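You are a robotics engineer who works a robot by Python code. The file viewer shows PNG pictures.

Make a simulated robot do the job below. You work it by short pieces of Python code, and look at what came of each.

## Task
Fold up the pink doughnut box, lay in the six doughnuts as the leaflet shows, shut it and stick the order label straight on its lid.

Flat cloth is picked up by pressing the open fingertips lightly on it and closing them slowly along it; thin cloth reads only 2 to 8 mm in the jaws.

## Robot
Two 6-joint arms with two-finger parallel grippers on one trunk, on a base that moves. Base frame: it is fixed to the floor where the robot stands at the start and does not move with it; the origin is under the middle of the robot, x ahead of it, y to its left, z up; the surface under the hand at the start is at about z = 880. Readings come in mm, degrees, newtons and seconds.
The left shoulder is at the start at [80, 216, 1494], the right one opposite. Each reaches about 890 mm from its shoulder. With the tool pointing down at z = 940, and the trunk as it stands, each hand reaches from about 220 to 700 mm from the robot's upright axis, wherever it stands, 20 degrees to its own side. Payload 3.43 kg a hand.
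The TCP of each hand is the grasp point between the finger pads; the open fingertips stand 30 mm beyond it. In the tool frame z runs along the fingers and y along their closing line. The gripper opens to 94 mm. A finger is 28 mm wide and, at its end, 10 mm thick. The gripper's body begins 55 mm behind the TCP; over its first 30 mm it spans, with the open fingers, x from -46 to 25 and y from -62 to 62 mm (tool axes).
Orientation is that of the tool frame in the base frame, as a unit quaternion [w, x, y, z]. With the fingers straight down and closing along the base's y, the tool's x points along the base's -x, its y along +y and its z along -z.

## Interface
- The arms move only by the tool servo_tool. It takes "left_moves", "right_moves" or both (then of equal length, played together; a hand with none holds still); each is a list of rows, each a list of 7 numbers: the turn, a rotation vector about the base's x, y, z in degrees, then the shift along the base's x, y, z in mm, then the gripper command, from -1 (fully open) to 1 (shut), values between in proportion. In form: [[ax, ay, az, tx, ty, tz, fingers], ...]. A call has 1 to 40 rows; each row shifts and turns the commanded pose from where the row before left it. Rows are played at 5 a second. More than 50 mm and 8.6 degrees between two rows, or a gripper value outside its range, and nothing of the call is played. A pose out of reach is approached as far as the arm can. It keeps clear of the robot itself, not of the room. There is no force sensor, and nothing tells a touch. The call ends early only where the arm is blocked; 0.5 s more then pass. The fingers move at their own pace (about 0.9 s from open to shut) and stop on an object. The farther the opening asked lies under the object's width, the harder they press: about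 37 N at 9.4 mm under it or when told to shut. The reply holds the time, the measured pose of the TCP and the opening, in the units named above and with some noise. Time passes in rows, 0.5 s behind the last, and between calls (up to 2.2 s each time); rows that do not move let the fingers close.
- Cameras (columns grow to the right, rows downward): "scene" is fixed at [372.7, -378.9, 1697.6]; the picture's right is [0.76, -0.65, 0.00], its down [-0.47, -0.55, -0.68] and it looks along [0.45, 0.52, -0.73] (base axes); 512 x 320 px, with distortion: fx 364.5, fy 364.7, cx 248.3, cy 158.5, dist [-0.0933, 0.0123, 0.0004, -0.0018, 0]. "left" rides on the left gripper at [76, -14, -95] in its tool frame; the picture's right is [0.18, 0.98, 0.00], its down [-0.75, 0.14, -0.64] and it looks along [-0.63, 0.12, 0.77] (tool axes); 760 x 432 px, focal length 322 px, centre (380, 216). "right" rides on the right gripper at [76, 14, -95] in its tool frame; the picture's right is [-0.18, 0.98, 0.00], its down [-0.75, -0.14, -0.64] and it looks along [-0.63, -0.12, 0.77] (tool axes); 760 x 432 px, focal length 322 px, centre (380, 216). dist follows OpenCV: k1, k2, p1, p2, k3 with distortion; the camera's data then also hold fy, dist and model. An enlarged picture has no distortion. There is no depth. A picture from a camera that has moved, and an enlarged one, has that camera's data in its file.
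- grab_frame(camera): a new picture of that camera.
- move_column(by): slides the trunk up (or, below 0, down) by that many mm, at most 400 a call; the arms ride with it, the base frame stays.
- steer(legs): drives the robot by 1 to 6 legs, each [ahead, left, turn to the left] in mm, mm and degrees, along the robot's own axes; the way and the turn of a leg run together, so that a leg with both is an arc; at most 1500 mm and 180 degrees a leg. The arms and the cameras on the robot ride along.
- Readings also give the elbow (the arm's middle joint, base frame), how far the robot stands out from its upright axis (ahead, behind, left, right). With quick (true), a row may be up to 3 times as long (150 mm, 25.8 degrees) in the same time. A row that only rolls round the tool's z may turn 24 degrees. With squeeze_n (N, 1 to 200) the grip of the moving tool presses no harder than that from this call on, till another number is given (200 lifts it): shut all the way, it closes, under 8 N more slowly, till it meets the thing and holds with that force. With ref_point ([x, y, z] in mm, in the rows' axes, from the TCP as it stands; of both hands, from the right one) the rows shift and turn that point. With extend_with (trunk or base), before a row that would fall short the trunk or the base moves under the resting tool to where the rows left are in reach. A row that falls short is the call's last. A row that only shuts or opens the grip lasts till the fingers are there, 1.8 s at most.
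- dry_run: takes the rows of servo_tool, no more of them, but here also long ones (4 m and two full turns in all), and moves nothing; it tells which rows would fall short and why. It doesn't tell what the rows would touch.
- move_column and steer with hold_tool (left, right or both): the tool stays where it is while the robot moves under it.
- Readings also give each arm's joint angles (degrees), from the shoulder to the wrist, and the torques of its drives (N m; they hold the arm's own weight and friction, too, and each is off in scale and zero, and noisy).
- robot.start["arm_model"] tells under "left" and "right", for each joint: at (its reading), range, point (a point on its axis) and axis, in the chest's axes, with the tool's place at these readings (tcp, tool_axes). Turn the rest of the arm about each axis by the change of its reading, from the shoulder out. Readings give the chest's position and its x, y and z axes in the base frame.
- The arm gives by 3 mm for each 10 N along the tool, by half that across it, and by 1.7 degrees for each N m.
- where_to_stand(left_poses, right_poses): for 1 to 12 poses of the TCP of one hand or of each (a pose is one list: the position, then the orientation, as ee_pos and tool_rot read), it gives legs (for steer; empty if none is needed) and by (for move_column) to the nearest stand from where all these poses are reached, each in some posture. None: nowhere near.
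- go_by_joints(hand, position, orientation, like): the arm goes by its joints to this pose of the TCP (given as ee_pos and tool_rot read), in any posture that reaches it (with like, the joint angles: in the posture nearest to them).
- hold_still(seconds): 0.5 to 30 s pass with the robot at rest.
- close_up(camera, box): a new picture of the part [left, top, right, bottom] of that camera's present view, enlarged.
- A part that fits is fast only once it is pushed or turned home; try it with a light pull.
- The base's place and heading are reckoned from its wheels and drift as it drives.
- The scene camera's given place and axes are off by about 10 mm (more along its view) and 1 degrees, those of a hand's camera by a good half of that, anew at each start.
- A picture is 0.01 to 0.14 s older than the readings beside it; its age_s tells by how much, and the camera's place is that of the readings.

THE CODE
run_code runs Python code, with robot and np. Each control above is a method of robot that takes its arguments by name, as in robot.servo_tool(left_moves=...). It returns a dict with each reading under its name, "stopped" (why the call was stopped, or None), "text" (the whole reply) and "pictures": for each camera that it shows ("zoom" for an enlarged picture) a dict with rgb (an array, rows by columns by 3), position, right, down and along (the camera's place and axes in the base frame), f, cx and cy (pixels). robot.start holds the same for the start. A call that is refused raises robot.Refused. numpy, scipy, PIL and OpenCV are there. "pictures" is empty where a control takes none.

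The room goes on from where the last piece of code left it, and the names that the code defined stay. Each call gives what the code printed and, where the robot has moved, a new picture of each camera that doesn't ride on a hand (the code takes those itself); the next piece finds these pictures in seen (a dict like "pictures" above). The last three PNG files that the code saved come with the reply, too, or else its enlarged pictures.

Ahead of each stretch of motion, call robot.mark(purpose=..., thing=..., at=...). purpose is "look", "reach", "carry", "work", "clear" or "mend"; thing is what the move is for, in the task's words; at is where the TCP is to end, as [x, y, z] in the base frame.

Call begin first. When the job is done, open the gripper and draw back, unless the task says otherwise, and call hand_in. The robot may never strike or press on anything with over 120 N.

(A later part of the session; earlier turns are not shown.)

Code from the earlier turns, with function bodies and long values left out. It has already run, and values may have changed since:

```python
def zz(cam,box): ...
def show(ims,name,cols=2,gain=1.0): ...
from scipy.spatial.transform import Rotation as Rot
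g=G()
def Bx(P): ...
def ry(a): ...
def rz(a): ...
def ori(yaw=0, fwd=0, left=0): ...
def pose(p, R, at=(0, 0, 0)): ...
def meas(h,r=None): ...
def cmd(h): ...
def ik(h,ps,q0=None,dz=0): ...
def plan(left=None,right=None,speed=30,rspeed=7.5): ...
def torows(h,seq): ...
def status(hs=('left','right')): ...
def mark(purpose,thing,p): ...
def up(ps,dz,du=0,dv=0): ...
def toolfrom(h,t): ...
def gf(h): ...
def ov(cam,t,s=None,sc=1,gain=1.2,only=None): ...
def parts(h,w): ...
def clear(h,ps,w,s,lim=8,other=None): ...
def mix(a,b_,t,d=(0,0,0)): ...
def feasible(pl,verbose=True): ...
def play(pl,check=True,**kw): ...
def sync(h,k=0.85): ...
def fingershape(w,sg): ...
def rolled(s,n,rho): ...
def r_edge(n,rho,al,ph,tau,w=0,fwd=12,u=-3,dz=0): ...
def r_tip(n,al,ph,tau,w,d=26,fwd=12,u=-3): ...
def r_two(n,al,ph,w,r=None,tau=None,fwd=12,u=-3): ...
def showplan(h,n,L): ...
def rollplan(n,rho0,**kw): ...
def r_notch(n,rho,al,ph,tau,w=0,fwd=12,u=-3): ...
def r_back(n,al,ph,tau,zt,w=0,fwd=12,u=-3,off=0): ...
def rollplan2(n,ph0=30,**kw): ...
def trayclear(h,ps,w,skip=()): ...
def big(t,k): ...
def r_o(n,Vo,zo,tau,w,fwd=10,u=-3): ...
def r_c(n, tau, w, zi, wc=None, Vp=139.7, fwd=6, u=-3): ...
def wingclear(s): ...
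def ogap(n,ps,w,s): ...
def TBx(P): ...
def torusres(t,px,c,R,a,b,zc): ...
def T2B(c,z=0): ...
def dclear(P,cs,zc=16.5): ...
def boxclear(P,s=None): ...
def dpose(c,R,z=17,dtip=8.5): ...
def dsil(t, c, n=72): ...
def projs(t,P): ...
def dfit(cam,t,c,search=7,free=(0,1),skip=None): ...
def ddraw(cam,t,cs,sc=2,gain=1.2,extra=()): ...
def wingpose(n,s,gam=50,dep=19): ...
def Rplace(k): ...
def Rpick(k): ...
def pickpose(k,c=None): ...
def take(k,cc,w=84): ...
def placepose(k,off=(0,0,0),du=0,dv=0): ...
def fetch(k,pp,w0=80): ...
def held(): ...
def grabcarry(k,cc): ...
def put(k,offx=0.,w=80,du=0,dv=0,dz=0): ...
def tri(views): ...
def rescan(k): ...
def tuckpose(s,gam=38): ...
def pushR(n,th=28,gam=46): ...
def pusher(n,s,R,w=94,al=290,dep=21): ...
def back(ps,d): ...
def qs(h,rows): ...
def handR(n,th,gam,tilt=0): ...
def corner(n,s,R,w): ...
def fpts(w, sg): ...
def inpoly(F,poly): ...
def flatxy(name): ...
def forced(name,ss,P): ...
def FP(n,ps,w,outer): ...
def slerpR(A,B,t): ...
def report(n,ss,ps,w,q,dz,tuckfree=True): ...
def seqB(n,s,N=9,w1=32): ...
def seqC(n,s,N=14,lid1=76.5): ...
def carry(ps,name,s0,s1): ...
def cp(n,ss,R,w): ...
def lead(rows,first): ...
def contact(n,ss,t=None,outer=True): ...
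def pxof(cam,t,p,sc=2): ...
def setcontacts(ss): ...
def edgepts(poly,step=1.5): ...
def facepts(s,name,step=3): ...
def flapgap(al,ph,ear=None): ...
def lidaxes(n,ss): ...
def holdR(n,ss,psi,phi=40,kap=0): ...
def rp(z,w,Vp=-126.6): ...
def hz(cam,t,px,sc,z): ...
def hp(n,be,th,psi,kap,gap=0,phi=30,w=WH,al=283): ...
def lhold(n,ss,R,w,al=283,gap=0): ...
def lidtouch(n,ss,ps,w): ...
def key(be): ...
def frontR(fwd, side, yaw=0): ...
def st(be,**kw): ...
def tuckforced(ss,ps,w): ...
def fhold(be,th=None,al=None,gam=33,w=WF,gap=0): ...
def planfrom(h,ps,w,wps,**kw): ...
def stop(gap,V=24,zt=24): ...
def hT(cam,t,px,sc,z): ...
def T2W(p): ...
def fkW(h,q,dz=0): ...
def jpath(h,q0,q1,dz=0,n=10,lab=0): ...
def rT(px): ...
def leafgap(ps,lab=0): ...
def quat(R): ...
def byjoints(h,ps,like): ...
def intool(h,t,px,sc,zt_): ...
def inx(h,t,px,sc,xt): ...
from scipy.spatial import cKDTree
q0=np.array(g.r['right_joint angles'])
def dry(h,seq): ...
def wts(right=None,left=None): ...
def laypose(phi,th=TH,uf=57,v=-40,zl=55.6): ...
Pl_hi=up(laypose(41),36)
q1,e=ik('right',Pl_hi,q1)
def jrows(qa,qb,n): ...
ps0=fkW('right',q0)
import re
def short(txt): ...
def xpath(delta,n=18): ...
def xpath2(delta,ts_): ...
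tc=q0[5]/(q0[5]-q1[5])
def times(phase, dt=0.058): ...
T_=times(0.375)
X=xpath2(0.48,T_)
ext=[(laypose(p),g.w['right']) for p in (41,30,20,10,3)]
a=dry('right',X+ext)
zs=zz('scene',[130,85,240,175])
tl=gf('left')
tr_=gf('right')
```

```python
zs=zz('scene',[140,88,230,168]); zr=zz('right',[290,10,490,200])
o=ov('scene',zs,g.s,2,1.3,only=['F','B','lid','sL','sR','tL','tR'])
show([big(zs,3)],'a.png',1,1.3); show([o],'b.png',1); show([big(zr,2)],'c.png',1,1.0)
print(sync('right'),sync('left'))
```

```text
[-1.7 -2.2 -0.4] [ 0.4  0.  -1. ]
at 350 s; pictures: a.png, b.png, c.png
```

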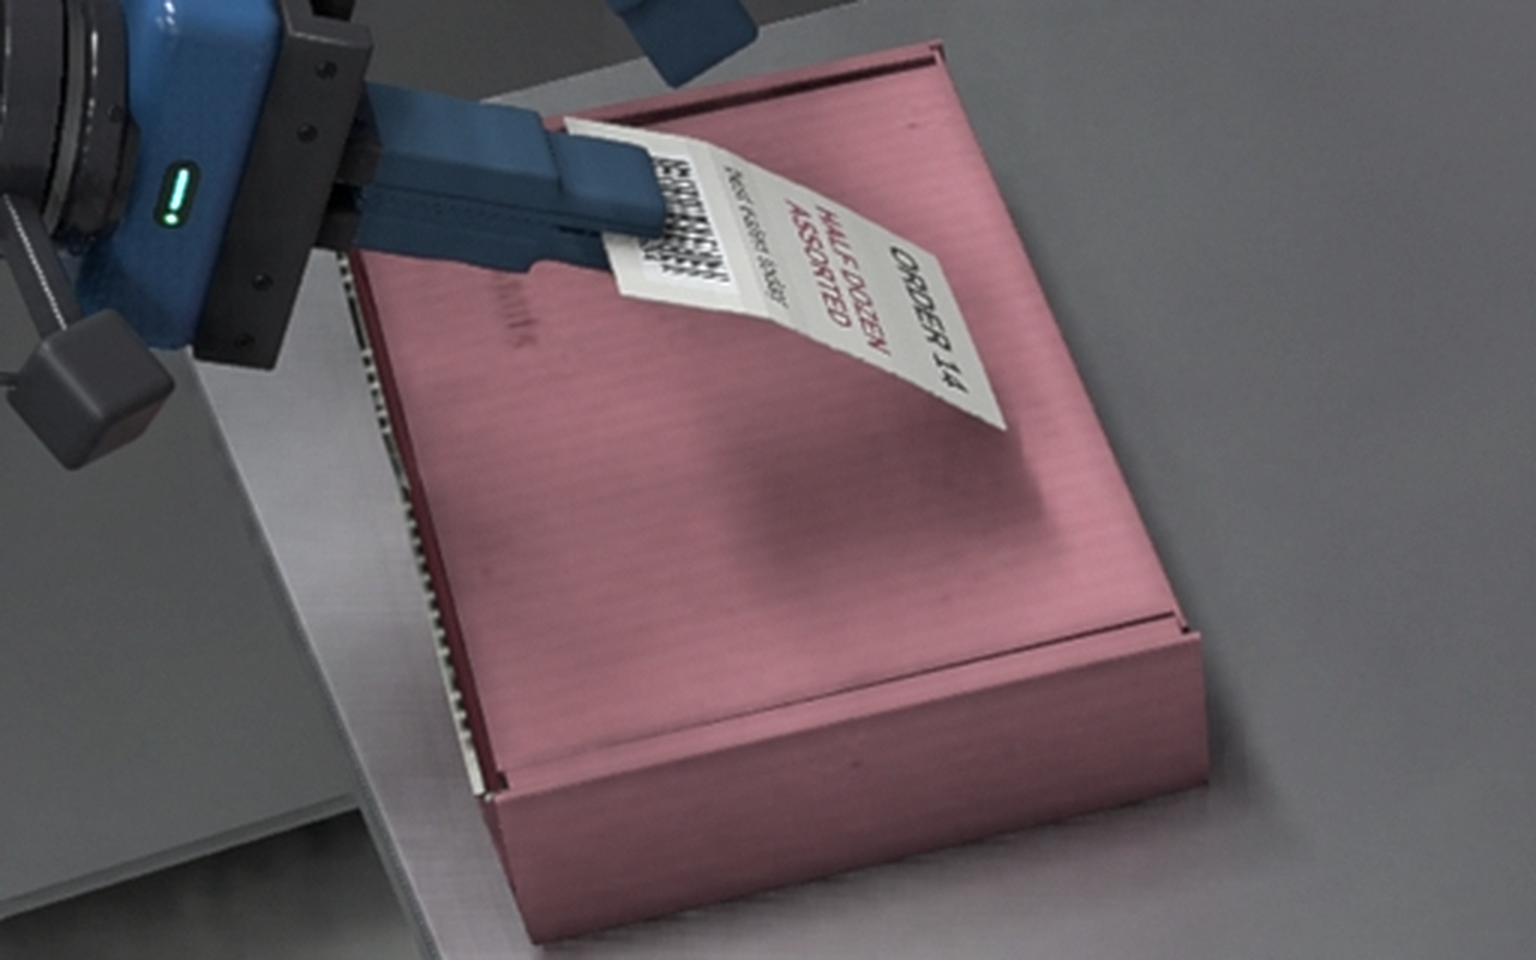

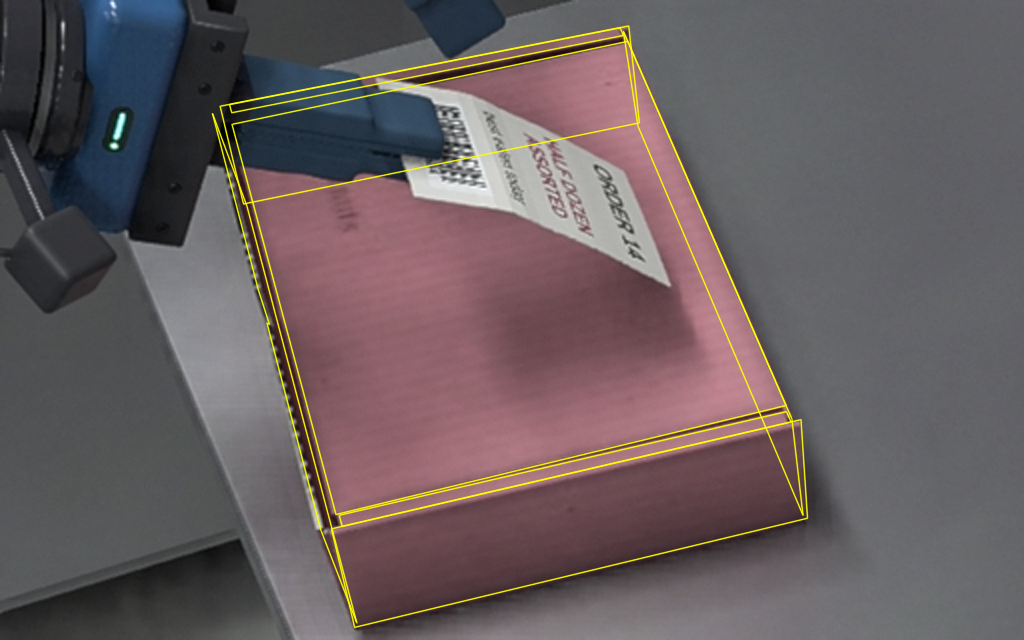

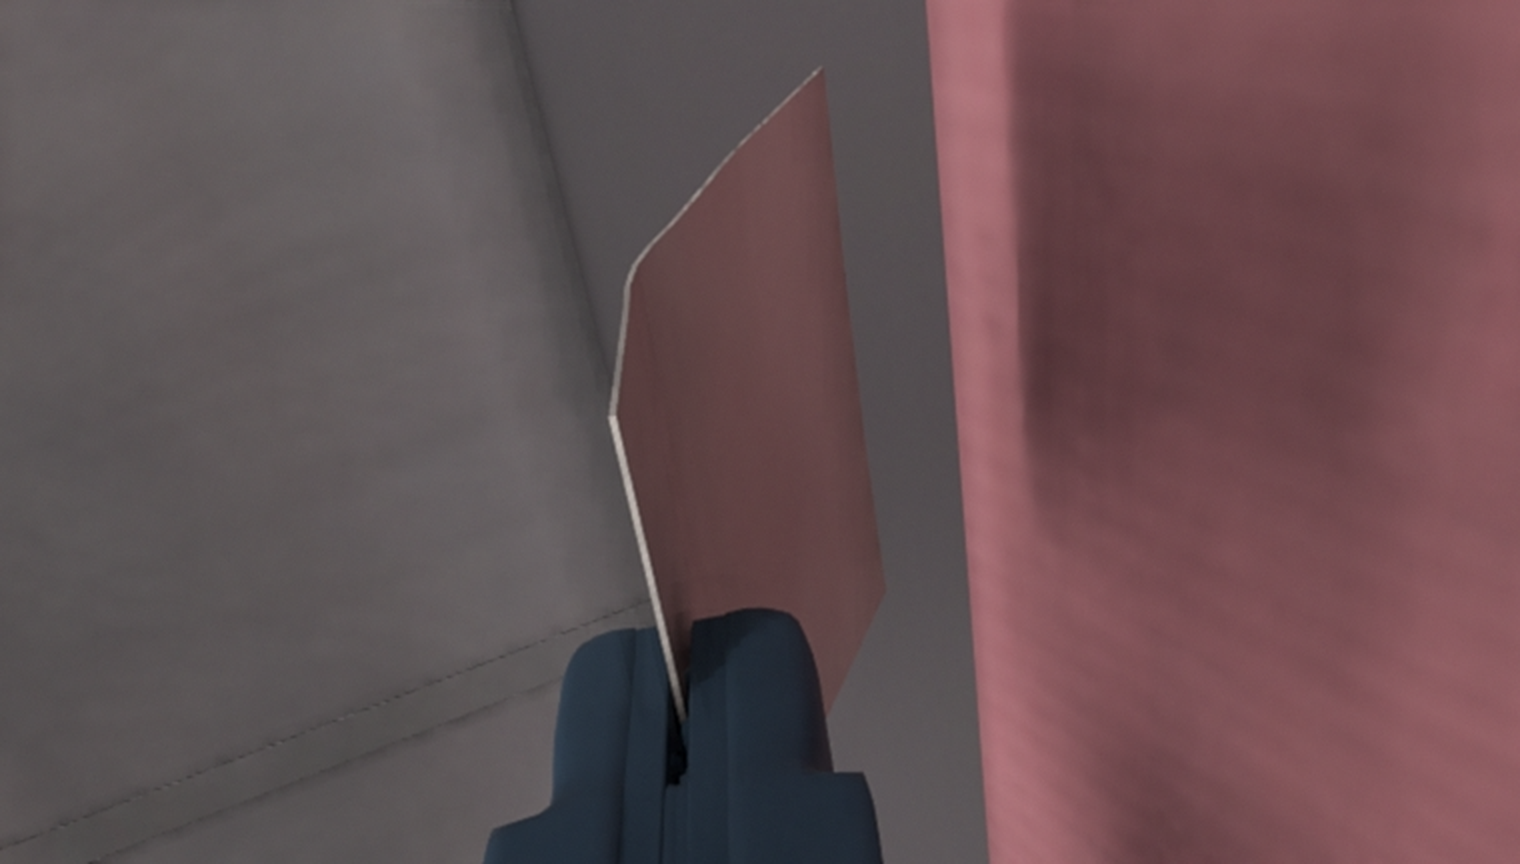

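```python
P,R=toolfrom('right',zr); print('tcp',Bx(P).round(1))
C={}
for n,a,b in(('farR',(822,67),(1005,431)),('farL',(885,590),(932,252)),('kinkR',(630,275),(762,315)),('nearR',(612,416),(620,295))):
    X_,e=tri([('right',zr,2,a),('scene',zs,3,b)]); C[n]=Bx(X_); print(n,'tool',np.round((X_-P)@R,1),'box',np.round(Bx(X_),1),e)
for n,a,x in(('farR',(822,67),38),('farL',(885,590),-38),('kinkR',(630,275),38),('nearR',(612,416),38)):
    print(n,np.round(inx('right',zr,a,2,x),1))
for n,px,z in(('nearL',(564,117),C['nearR'][2]),('nearR',(620,295),C['nearR'][2]),('farL',(932,252),C['farR'][2]),('farR',(1005,431),C['farR'][2])):
    print(n,hz('scene',zs,px,3,z).round(1))
for n,px,z in(('BL',(942,41),55),('BR',(1200,634),55),('FR',(497,800),55),('FRb',(536,945),0),('BRb',(1208,783),0)):
    print(n,hz('scene',zs,px,3,z).round(1))
print('hinge by right cam',hz('right',zr,(926,0),2,55).round(1),hz('right',zr,(992,863),2,55).round(1))
```

```text
tcp [-48.6 -43.2 162.3]
farR tool [ 39.   22.5 125.3] box [ 55.3 -82.3  88.9] [0.4, 0.4]
farL tool [-36.1  21.5 124.6] box [55.  -7.3 89.7] [0.8, 0.8]
kinkR tool [38.1 -0.2 51.8] box [ -1.6 -81.3 140.7] [0.0, 0.0]
nearR tool [38.5  0.1 15.4] box [-34.6 -81.7 155.9] [0.0, 0.0]
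farR [ 38.   22.3 129.4]
farL [-38.   22.2 129.5]
kinkR [38.  -0.2 52.2]
nearR [38.  -0.1 16.9]
nearL [-34.   -6.5 155.9]
nearR [-34.6 -81.6 155.9]
farL [55.3 -5.1 88.9]
farR [ 55.2 -82.9  88.9]
BL [ 89.9 134.8  55. ]
BR [  89.7 -137.2   55. ]
FR [ -91. -138.   55.]
FRb [ -89.8 -136.2   -0. ]
BRb [  89.4 -136.3    0. ]
hinge by right cam [ 85.9 -80.7  55. ] [85.1 83.4 55. ]
at 350 s; pictures: none, as the robot has not moved
```

```python
def lay(phi,th): return laypose(phi,th,uf=57,v=-39.3,zl=55.5)
RL=ori(-90,0,-3)
Lpre=pose([22,-40,92],RL,(0,0,30))
Lmid=pose([22,35,125],ori(-55,8,-6),(0,0,30))
Rw=[(up(lay(42,25),5),None,10),(lay(42,25),None,5),(lay(34,26),None,6),(lay(24,27),None,7),(lay(13,28.5),None,7),(lay(2.5,30),None,6)]
pl=plan(left=[(Lmid,30,12),(Lpre,30,12)],right=Rw)
print(len(pl['left']),feasible(pl))
for (a,wa),(b,wb) in zip(pl['left'],pl['right']):
    kink=b[0]+51.5*b[1][:,2]; lab=np.array([kink*(1-s)+s*np.array([57,-39.3,max(55.5,kink[2]-51)])+[0,v,0] for s in np.linspace(0,1,8) for v in np.linspace(-38,38,8)])
    A_=np.vstack([p@a[1].T+a[0] for p in parts('left',wa).values()])
    print(a[0].round(),kink.round(1),clear('left',a,wa,g.s,5,('right',b,1)),'label %.0f'%cKDTree(A_).query(lab)[0].min())
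print(robot.dry_run(left_moves=torows('left',pl['left']),right_moves=torows('right',pl['right']))['text'])
```

```text
left 15 rows; ik err 0.0 margin 2 min [ -23    7    0   91    3 -113  -73] max [  -7   22    0  115    8 -101   -2]
right 15 rows; ik err 0.0 margin 37 min [-56  -6   0 101 -58 -73 -27] max [-55  -5   0 110 -55 -70 -19]
15 True
[  3.  74. 149.] [ -1.2 -41.2 133.6] ['hands 46'] label 47
[  5.  68. 150.] [ -0.6 -40.6 126. ] ['hands 45'] label 42
[  7.  63. 151.] [ -0.  -39.9 118.5] ['hands 44'] label 38
[ 10.  58. 152.] [  0.5 -39.3 111.2] ['hands 46'] label 35
[ 12.  53. 152.] [  0.5 -39.3 107.4] ['hands 48'] label 32
[ 14.  48. 153.] [ -1.7 -39.3 103.5] ['hands 50'] label 32
[ 16.  43. 154.] [ -4.8 -39.3  99.6] ['hands 49'] label 33
[ 18.  37. 154.] [ -7.7 -39.3  95. ] ['hands 47'] label 35
[ 18.  26. 149.] [-10.4 -39.3  90. ] ['hands 42'] label 33
[ 19.  15. 145.] [-12.9 -39.3  84.9] ['hands 37'] label 31
[ 20.   5. 140.] [-14.8 -39.3  79.4] ['hands 34'] label 31
[ 20.  -6. 136.] [-16.6 -39.3  73.8] ['hands 32'] label 32
[ 21. -17. 131.] [-17.6 -39.3  68.7] ['hands 31'] label 33
[ 21. -28. 127.] [-18.2 -39.3  63.8] ['hands 31'] label 33
[ 22. -38. 122.] [-18.9 -39.3  58.8] ['hands 32'] label 33
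left hand would fall short: row 15 (row 15: the arm would meet the other arm; short by 6.0 mm and 3.0 degrees; no clear posture reaches the last pose from here; it does with the base -100.0 mm ahead and 0.0 to the left; it does with the tool turned by [-14.0, -6.0, 1.0] degrees about the base axes; with extend_with the robot looks for a place from which the rows are in reach)
at 350 s; pictures: scene
```

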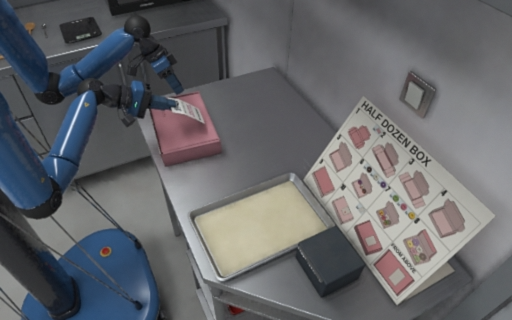

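```python
for yaw,fwd,left,u,v in ((-90,0,-15,22,-35),(-90,0,-20,22,-35),(-90,0,-25,22,-35),(-90,0,-15,25,-25),(-90,0,-20,28,-30),(-90,0,-30,22,-35)):
    RL=ori(yaw,fwd,left); Lpre=pose([u,v,95],RL,(0,0,30)); Lp0=pose([u,v,55],RL,(0,0,30))
    Lmid=pose([22,40,125],ori(-55,8,-14),(0,0,30))
    pl=plan(left=[(Lmid,30,12),(Lpre,30,12)],right=Rw)
    pl['left']+=[(mix(Lpre,Lp0,s),30) for s in (.33,.66,1)]; pl['right']+=[(lay(0,30),g.w['right'])]*3
    print((yaw,fwd,left,u,v),feasible(pl,False),robot.dry_run(left_moves=torows('left',pl['left']),right_moves=torows('right',pl['right']))['text'][:150])
```

```text
(-90, 0, -15, 22, -35) True every row is in reach
(-90, 0, -20, 22, -35) True every row is in reach
(-90, 0, -25, 22, -35) True every row is in reach
(-90, 0, -15, 25, -25) True every row is in reach
(-90, 0, -20, 28, -30) True every row is in reach
(-90, 0, -30, 22, -35) True every row is in reach
at 350 s; pictures: scene
```

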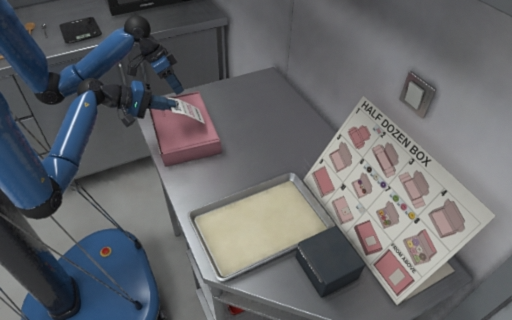

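```python
RL=ori(-90,0,-18); Lpre=pose([22,-47,92],RL,(0,0,30)); Lp0=pose([22,-47,56],RL,(0,0,30))
Lmid=pose([22,36,126],ori(-55,8,-14),(0,0,30))
pl=plan(left=[(Lmid,30,12),(Lpre,30,12)],right=Rw)
Rf=lay(0,30)
tl_=[(mix(Lpre,Lp0,s),30) for s in (.33,.66,1)]+[(Lp0,30)]*4
trr=[(Rf,0)]*3+[(back(Rf,15),5),(back(Rf,30),5),(up(back(Rf,40),10,0,-20),5),(up(back(Rf,40),25,0,-60),5)]
txt=robot.dry_run(left_moves=torows('left',pl['left']+tl_),right_moves=torows('right',pl['right']+trr))['text']; print(txt)
mn=[]
for (a,wa),(b,wb) in zip(pl['left'],pl['right']):
    kink=b[0]+51.5*b[1][:,2]; lab=np.array([kink*(1-s)+s*np.array([57,-39.3,max(55.5,kink[2]-51)])+[0,v,0] for s in np.linspace(0,1,8) for v in np.linspace(-38,38,8)])
    A_=np.vstack([p@a[1].T+a[0] for p in parts('left',wa).values()]); mn.append(round(cKDTree(A_).query(lab)[0].min()))
print(mn)
if txt.startswith('every') and min(mn)>18:
    mark('carry','order label',lay(2.5,30)[0])
    play(pl); status()
    zs=zz('scene',[140,88,230,168]); tl=gf('left'); tr_=gf('right')
    show([big(zs,3)],'a.png',1,1.3); show([tr_,tl],'b.png',1,1.0)
```

```text
right hand would fall short: row 20 (row 20: the arm would meet the robot's body; short by 5.0 mm and 0.0 degrees; another posture of the arm reaches the last pose; with extend_with the robot looks for a place from which the rows are in reach)
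[47, 43, 39, 36, 34, 34, 36, 36, 32, 30, 29, 31, 31, 30, 30]
at 350 s; pictures: scene
```

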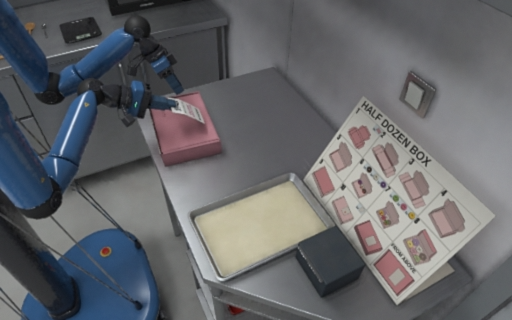

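```python
tipf=Rf[0]+30*Rf[1][:,2]
def rw(d,dv,th,dz=0,yaw=0): return pose(tipf-d*Rf[1][:,2]+[0,dv,dz],frontR(90-th,-1,yaw),(0,0,30))
trr=[(Rf,0)]*3+[(rw(12,-2,31),5),(rw(23,-8,33),5),(rw(32,-25,38,5),5),(rw(36,-60,45,20),5)]
txt=robot.dry_run(left_moves=torows('left',pl['left']+tl_),right_moves=torows('right',pl['right']+trr))['text']; print(txt)
print([ik('right',p)[0].round(1)[0] for p,w in trr])
if txt.startswith('every'):
    mark('carry','order label',lay(2.5,30)[0])
    play(pl); status()
    zs=zz('scene',[140,88,230,168]); tl=gf('left'); tr_=gf('right')
    show([big(zs,3)],'a.png',1,1.3); show([tr_,tl],'b.png',1,1.0)
```

```text
every row is in reach
[np.float64(-56.1), np.float64(-56.1), np.float64(-56.1), np.float64(-57.3), np.float64(-57.7), np.float64(-55.6), np.float64(-49.3)]
left tcp [ 19.7 -38.6 120.8] err [-2.3 -0.9  0.2] rot err [-0.1 -0.   0. ] w 30.8 q [-17, 20, 0, 93, 19, -108, -74]
right tcp [-63.8 -37.8  86. ] err [-0.3  1.5  1.4] rot err [ 0.1  0.3 -0. ] w 0.5 q [-56, -6, 0, 101, -55, -70, -19]
at 353 s; pictures: scene, a.png, b.png
```

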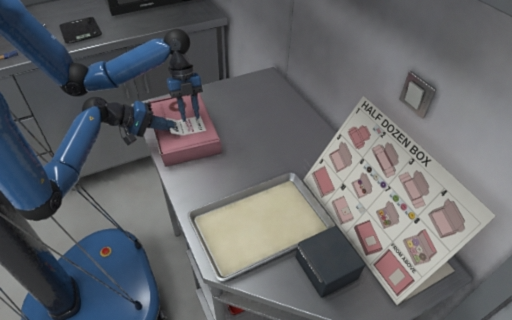

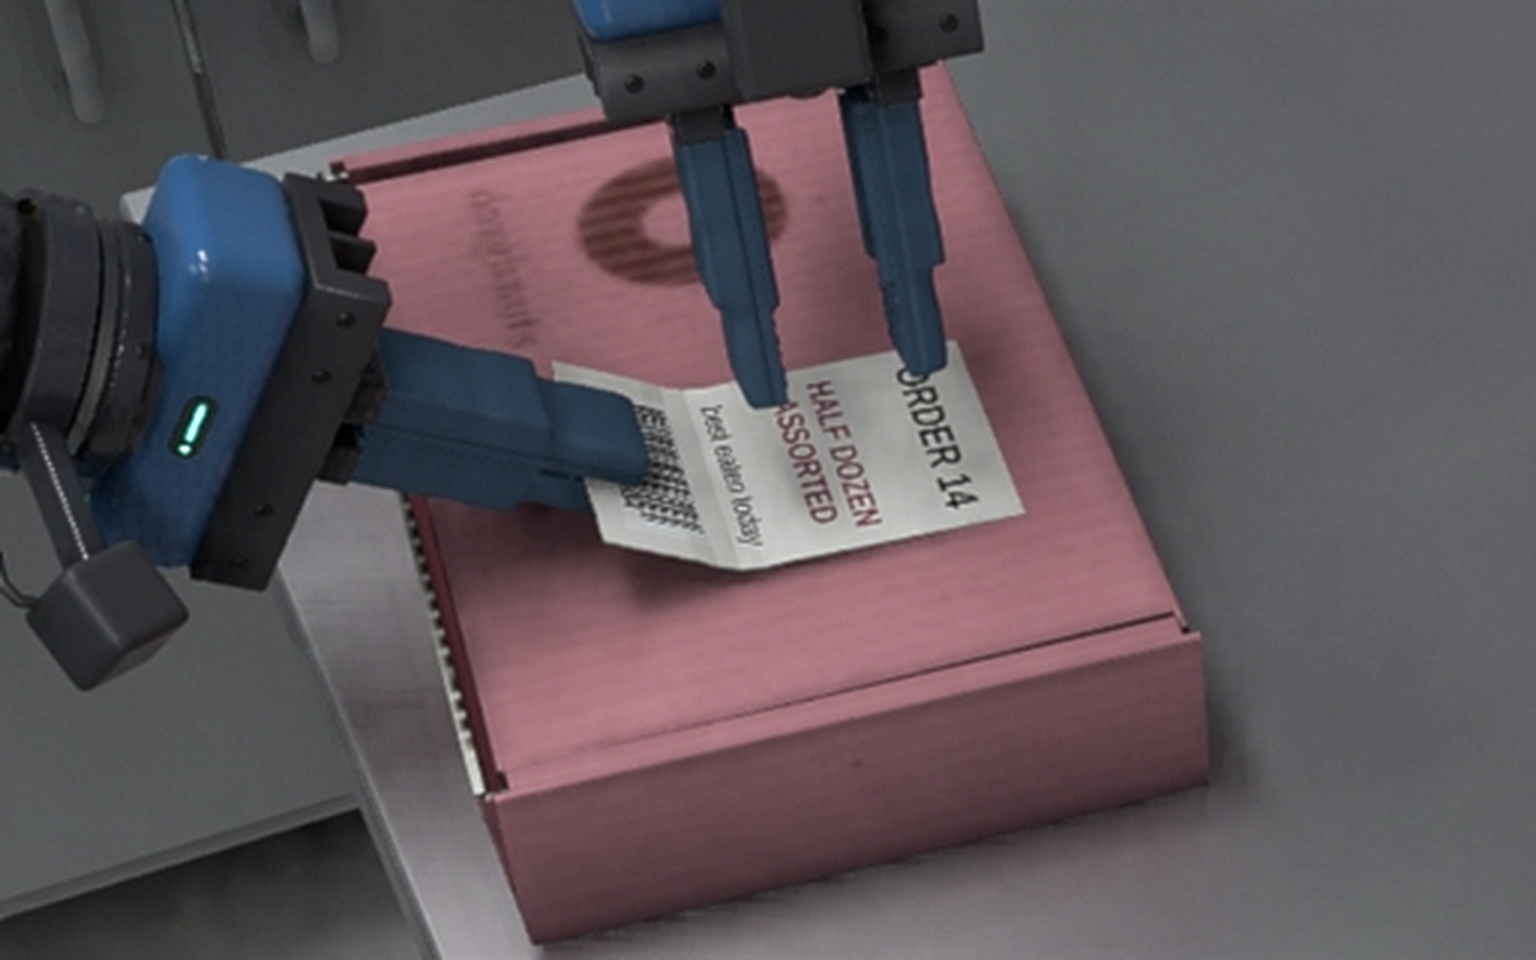

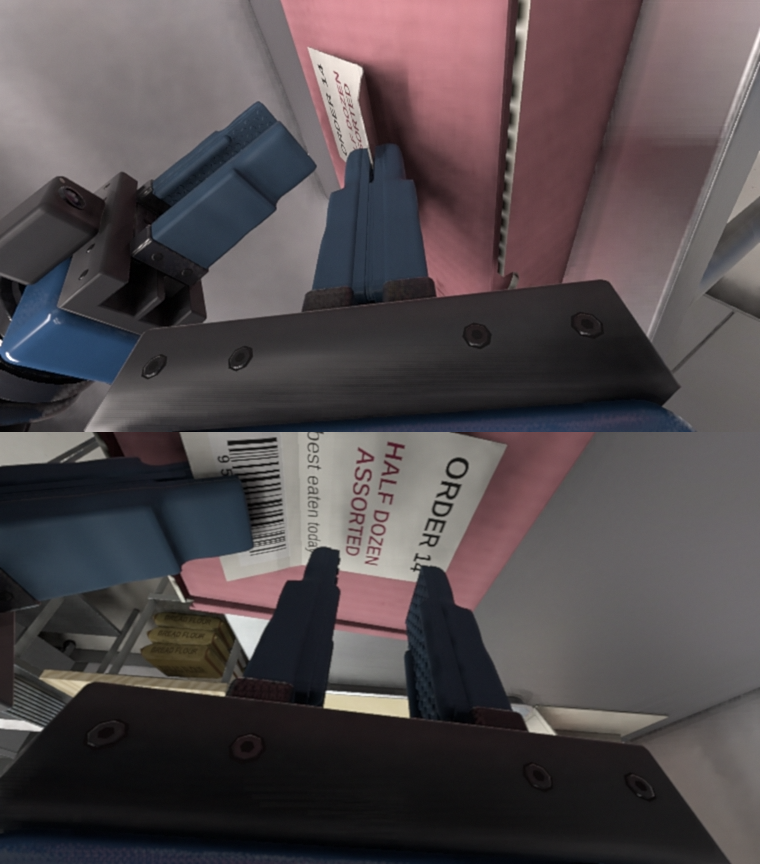

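```python
for n,px in(('farL',(957,340)),('farR',(1025,512))): print(n,hz('scene',zs,px,3,55.6).round(1))
zr=zz('right',[290,20,490,200]); zl_=zz('left',[160,0,560,200])
show([big(zr,2)],'a.png',1,1.1); show([big(zl_,2)],'b.png',1,1.2)
print(sync('left'),sync('right'))
print(g.r['left_joint torques'],g.r['right_joint torques'])
def lowest(h,ps,w):
    P_=np.vstack([p@ps[1].T+ps[0] for p in parts(h,w).values()]); return P_[P_[:,2].argmin()].round(1)
print(lowest('left',cmd('left'),30),lowest('right',cmd('right'),0.5),lowest('right',cmd('right'),5))
```

```text
farL [59.7 -2.8 55.6]
farR [ 59.2 -77.7  55.6]
[-2.6 -0.9  0. ] [0.6 1.  0.1]
[-2.0, 17.42, 0.96, 7.68, 0.45, 0.29, -0.03] [1.86, 6.48, 1.68, 10.26, -0.9, 0.39, 0.16]
[ -5.2 -34.5  87.7] [-42.3 -24.4  60.7] [-43.4 -24.4  58.8]
at 353 s; pictures: a.png, b.png
```

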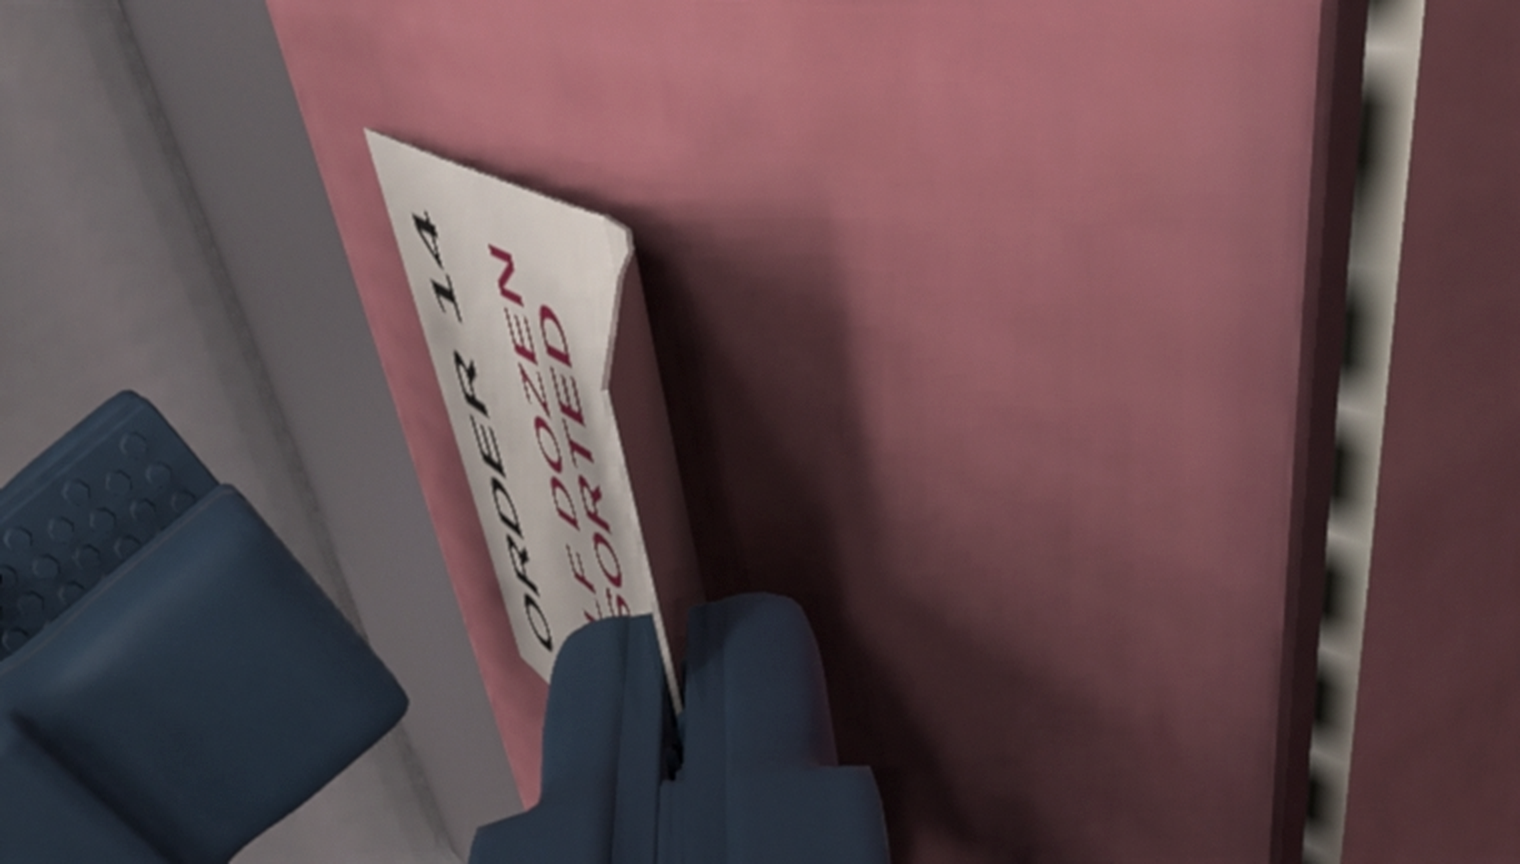

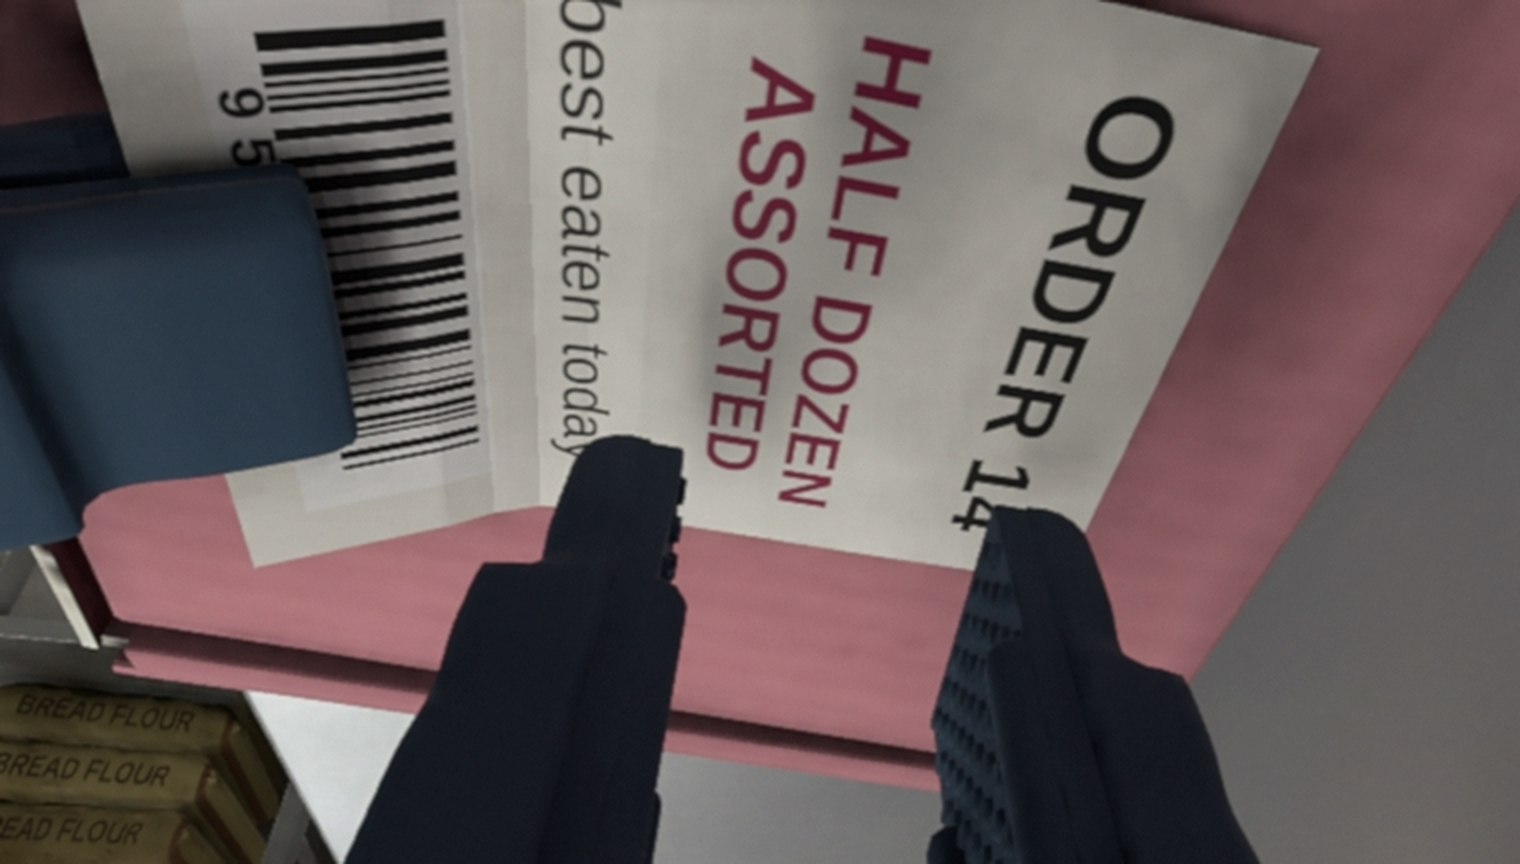

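```python
print('L cam farL',hz('left',zl_,(1320,47),2,55.6).round(1),'hinge',hz('left',zl_,(1519,200),2,55).round(1),hz('left',zl_,(1190,680),2,55).round(1))
print('R cam farR',hz('right',zr,(364,127),2,55.6).round(1),'farL',hz('right',zr,(520,657),2,55.6).round(1),'hinge',hz('right',zr,(268,0),2,55).round(1),hz('right',zr,(525,805),2,55).round(1))
Rf=up(lay(0,30),0.3,-1.2,0.3)
print(cmd('right')[0].round(1),Rf[0].round(1),lowest('right',Rf,0.5),lowest('right',Rf,5))
Lp0=pose([23,-48,55.5],RL,(0,0,30))
tq0=np.array(g.r['left_joint torques'])
mark('work','order label',Lp0[0])
Lc=cmd('left'); Rc=cmd('right')
seqL=[(mix(Lc,Lp0,s),30) for s in (0.2,0.45,0.68,0.82,0.9,0.95,1,1)]
seqR=[(mix(Rc,Rf,s),g.w['right']) for s in (0.35,0.7,1,1,1,1,1,1)]
play({'left':seqL,'right':seqR}); status(); print(np.array(g.r['left_joint torques'])-tq0)
zs=zz('scene',[140,88,230,168]); zr=zz('right',[290,20,490,200]); tl=gf('left')
show([big(zs,3)],'a.png',1,1.3); show([zr,tl],'b.png',1,1.1)
```

```text
L cam farL [57.9 -1.1 55.6] hinge [ 85.8 -11.1  55. ] [ 85.4 -93.7  55. ]
R cam farR [ 53.5 -78.6  55.6] farL [54.4 -5.1 55.6] hinge [ 79.8 -90.7  55. ] [79.4 35.8 55. ]
[-63.1 -38.4  84.7] [-64.8 -39.   81.6] [-43.9 -25.   57.7] [-45.1 -25.   55.7]
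left tcp [ 24.7 -37.4  88.5] err [1.7 1.4 4.4] rot err [ 0.2 -0.2  0. ] w 30.5 q [-17, 19, 0, 88, 18, -103, -76]
right tcp [-63.1 -36.3  82.1] err [1.7 2.7 0.5] rot err [ 0.1  0.1 -0. ] w 0.5 q [-56, -5, 0, 101, -55, -70, -19]
[-0.35 -4.49  0.22 -2.72 -0.25  0.33 -0.05]
at 355 s; pictures: scene, a.png, b.png
```

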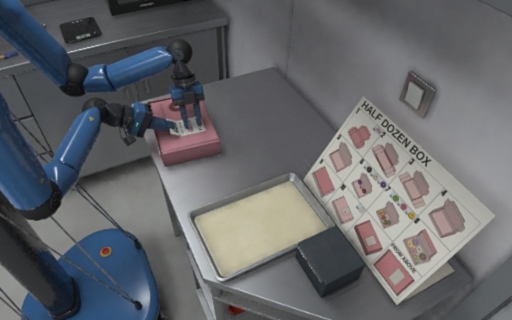

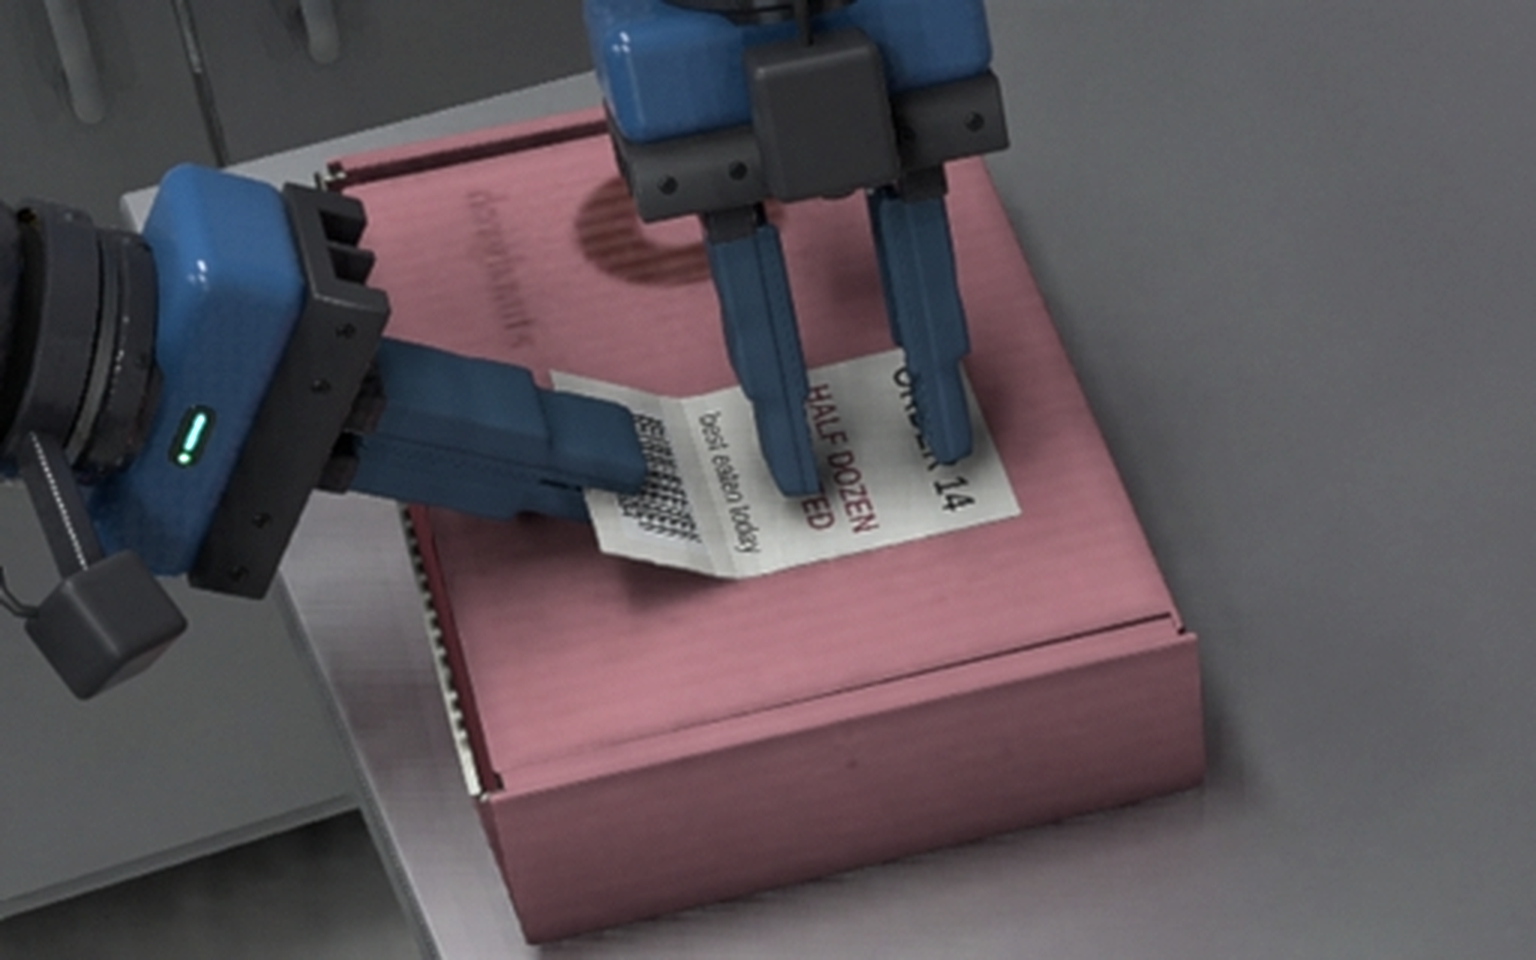

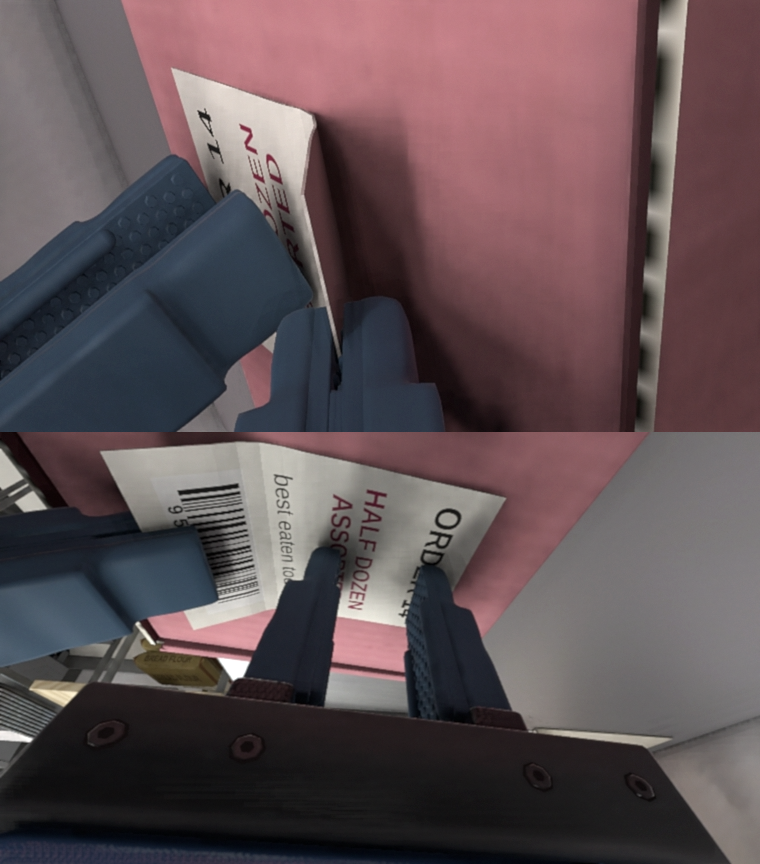

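```python
Rc=cmd('right'); Ro=(Rc[0]-2.0*Rc[1][:,1],Rc[1])
tipf=Ro[0]+30*Ro[1][:,2]
def rw(d,dv,th,dz=0,yaw=0): return pose(tipf-d*Rf[1][:,2]+[0,dv,dz],frontR(90-th,-1,yaw),(0,0,30))
seq=[(Rc,5.5),(mix(Rc,Ro,.5),5.5),(Ro,5.5),(rw(3,0,30),5.5),(rw(9,-1,30.5),5.5),(rw(16,-3,31.5),5.5),(rw(23,-8,33),5.5),(rw(29,-19,36,3),5.5),(rw(33,-36,40,10),9),(rw(35,-55,44,18),13)]
txt=dry('right',seq); print(txt)
if txt.startswith('every'):
    mark('clear','order label',seq[-1][0][0])
    play({'right':seq}); status()
    zs=zz('scene',[140,88,230,168]); tr_=gf('right'); tl=gf('left')
    show([big(zs,3)],'a.png',1,1.3); show([tr_,tl],'b.png',1,1.1)
```

```text
every row is in reach
left tcp [ 23.5 -38.1  89.5] err [0.5 0.7 5.4] rot err [ 0.1 -0.4  0.2] w 30.5 q [-17, 19, 0, 88, 18, -103, -76]
right tcp [-88.2 -91.2 125.1] err [1.5 2.8 0.4] rot err [ 0.2 -0.1 -0.2] w 12.7 q [-50, -11, 0, 121, -38, -83, -36]
at 359 s; pictures: scene, a.png, b.png
```

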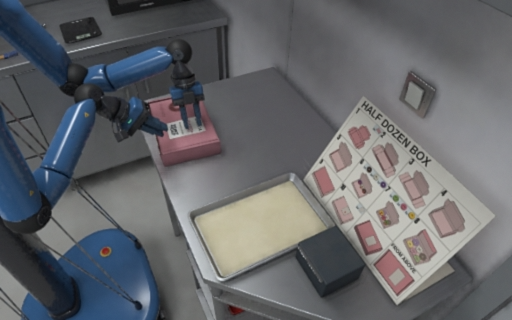

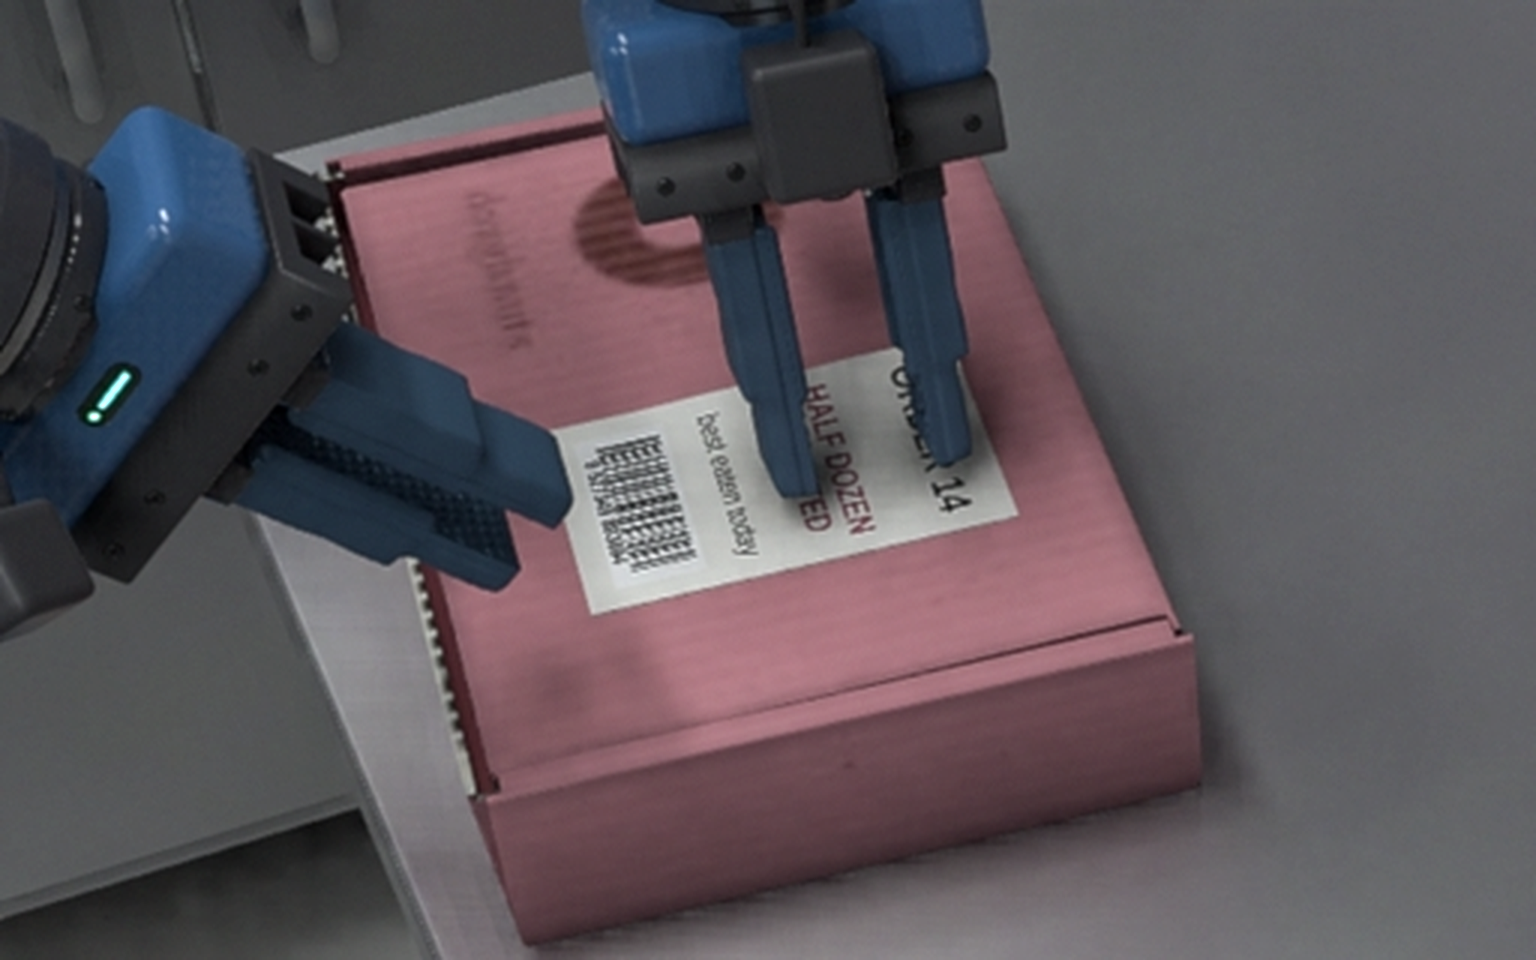

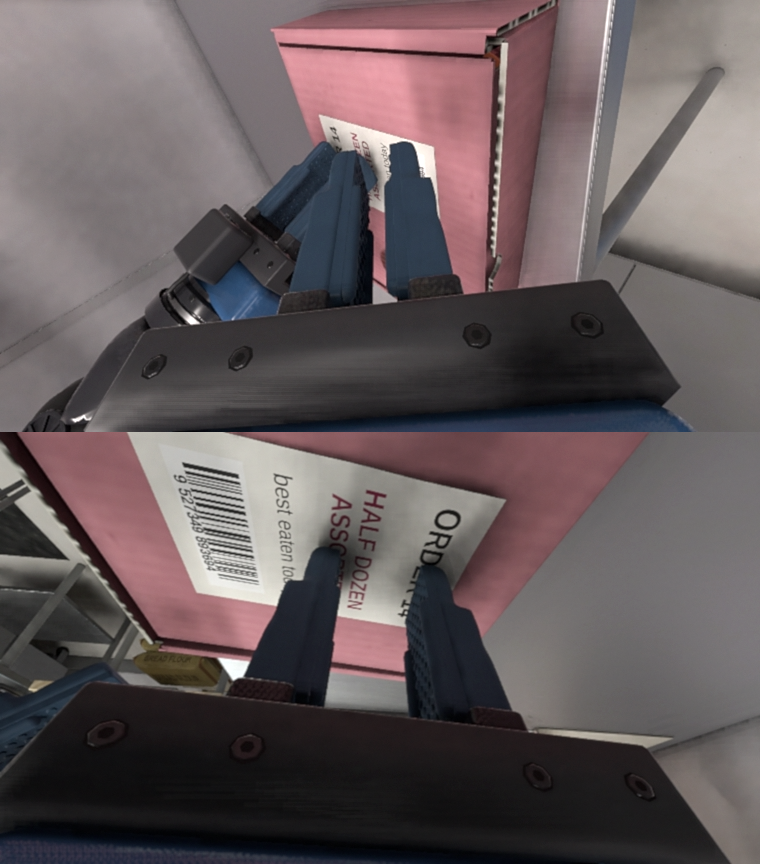

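```python
za=zz('right',[420,0,600,110]); zb=zz('right',[420,150,600,300]); zc=zz('left',[0,0,260,240])
show([big(za,2)],'a.png',1,1.2); show([zb,zc],'b.png',1,1.3)
```

```text
at 359 s; pictures: a.png, b.png
```

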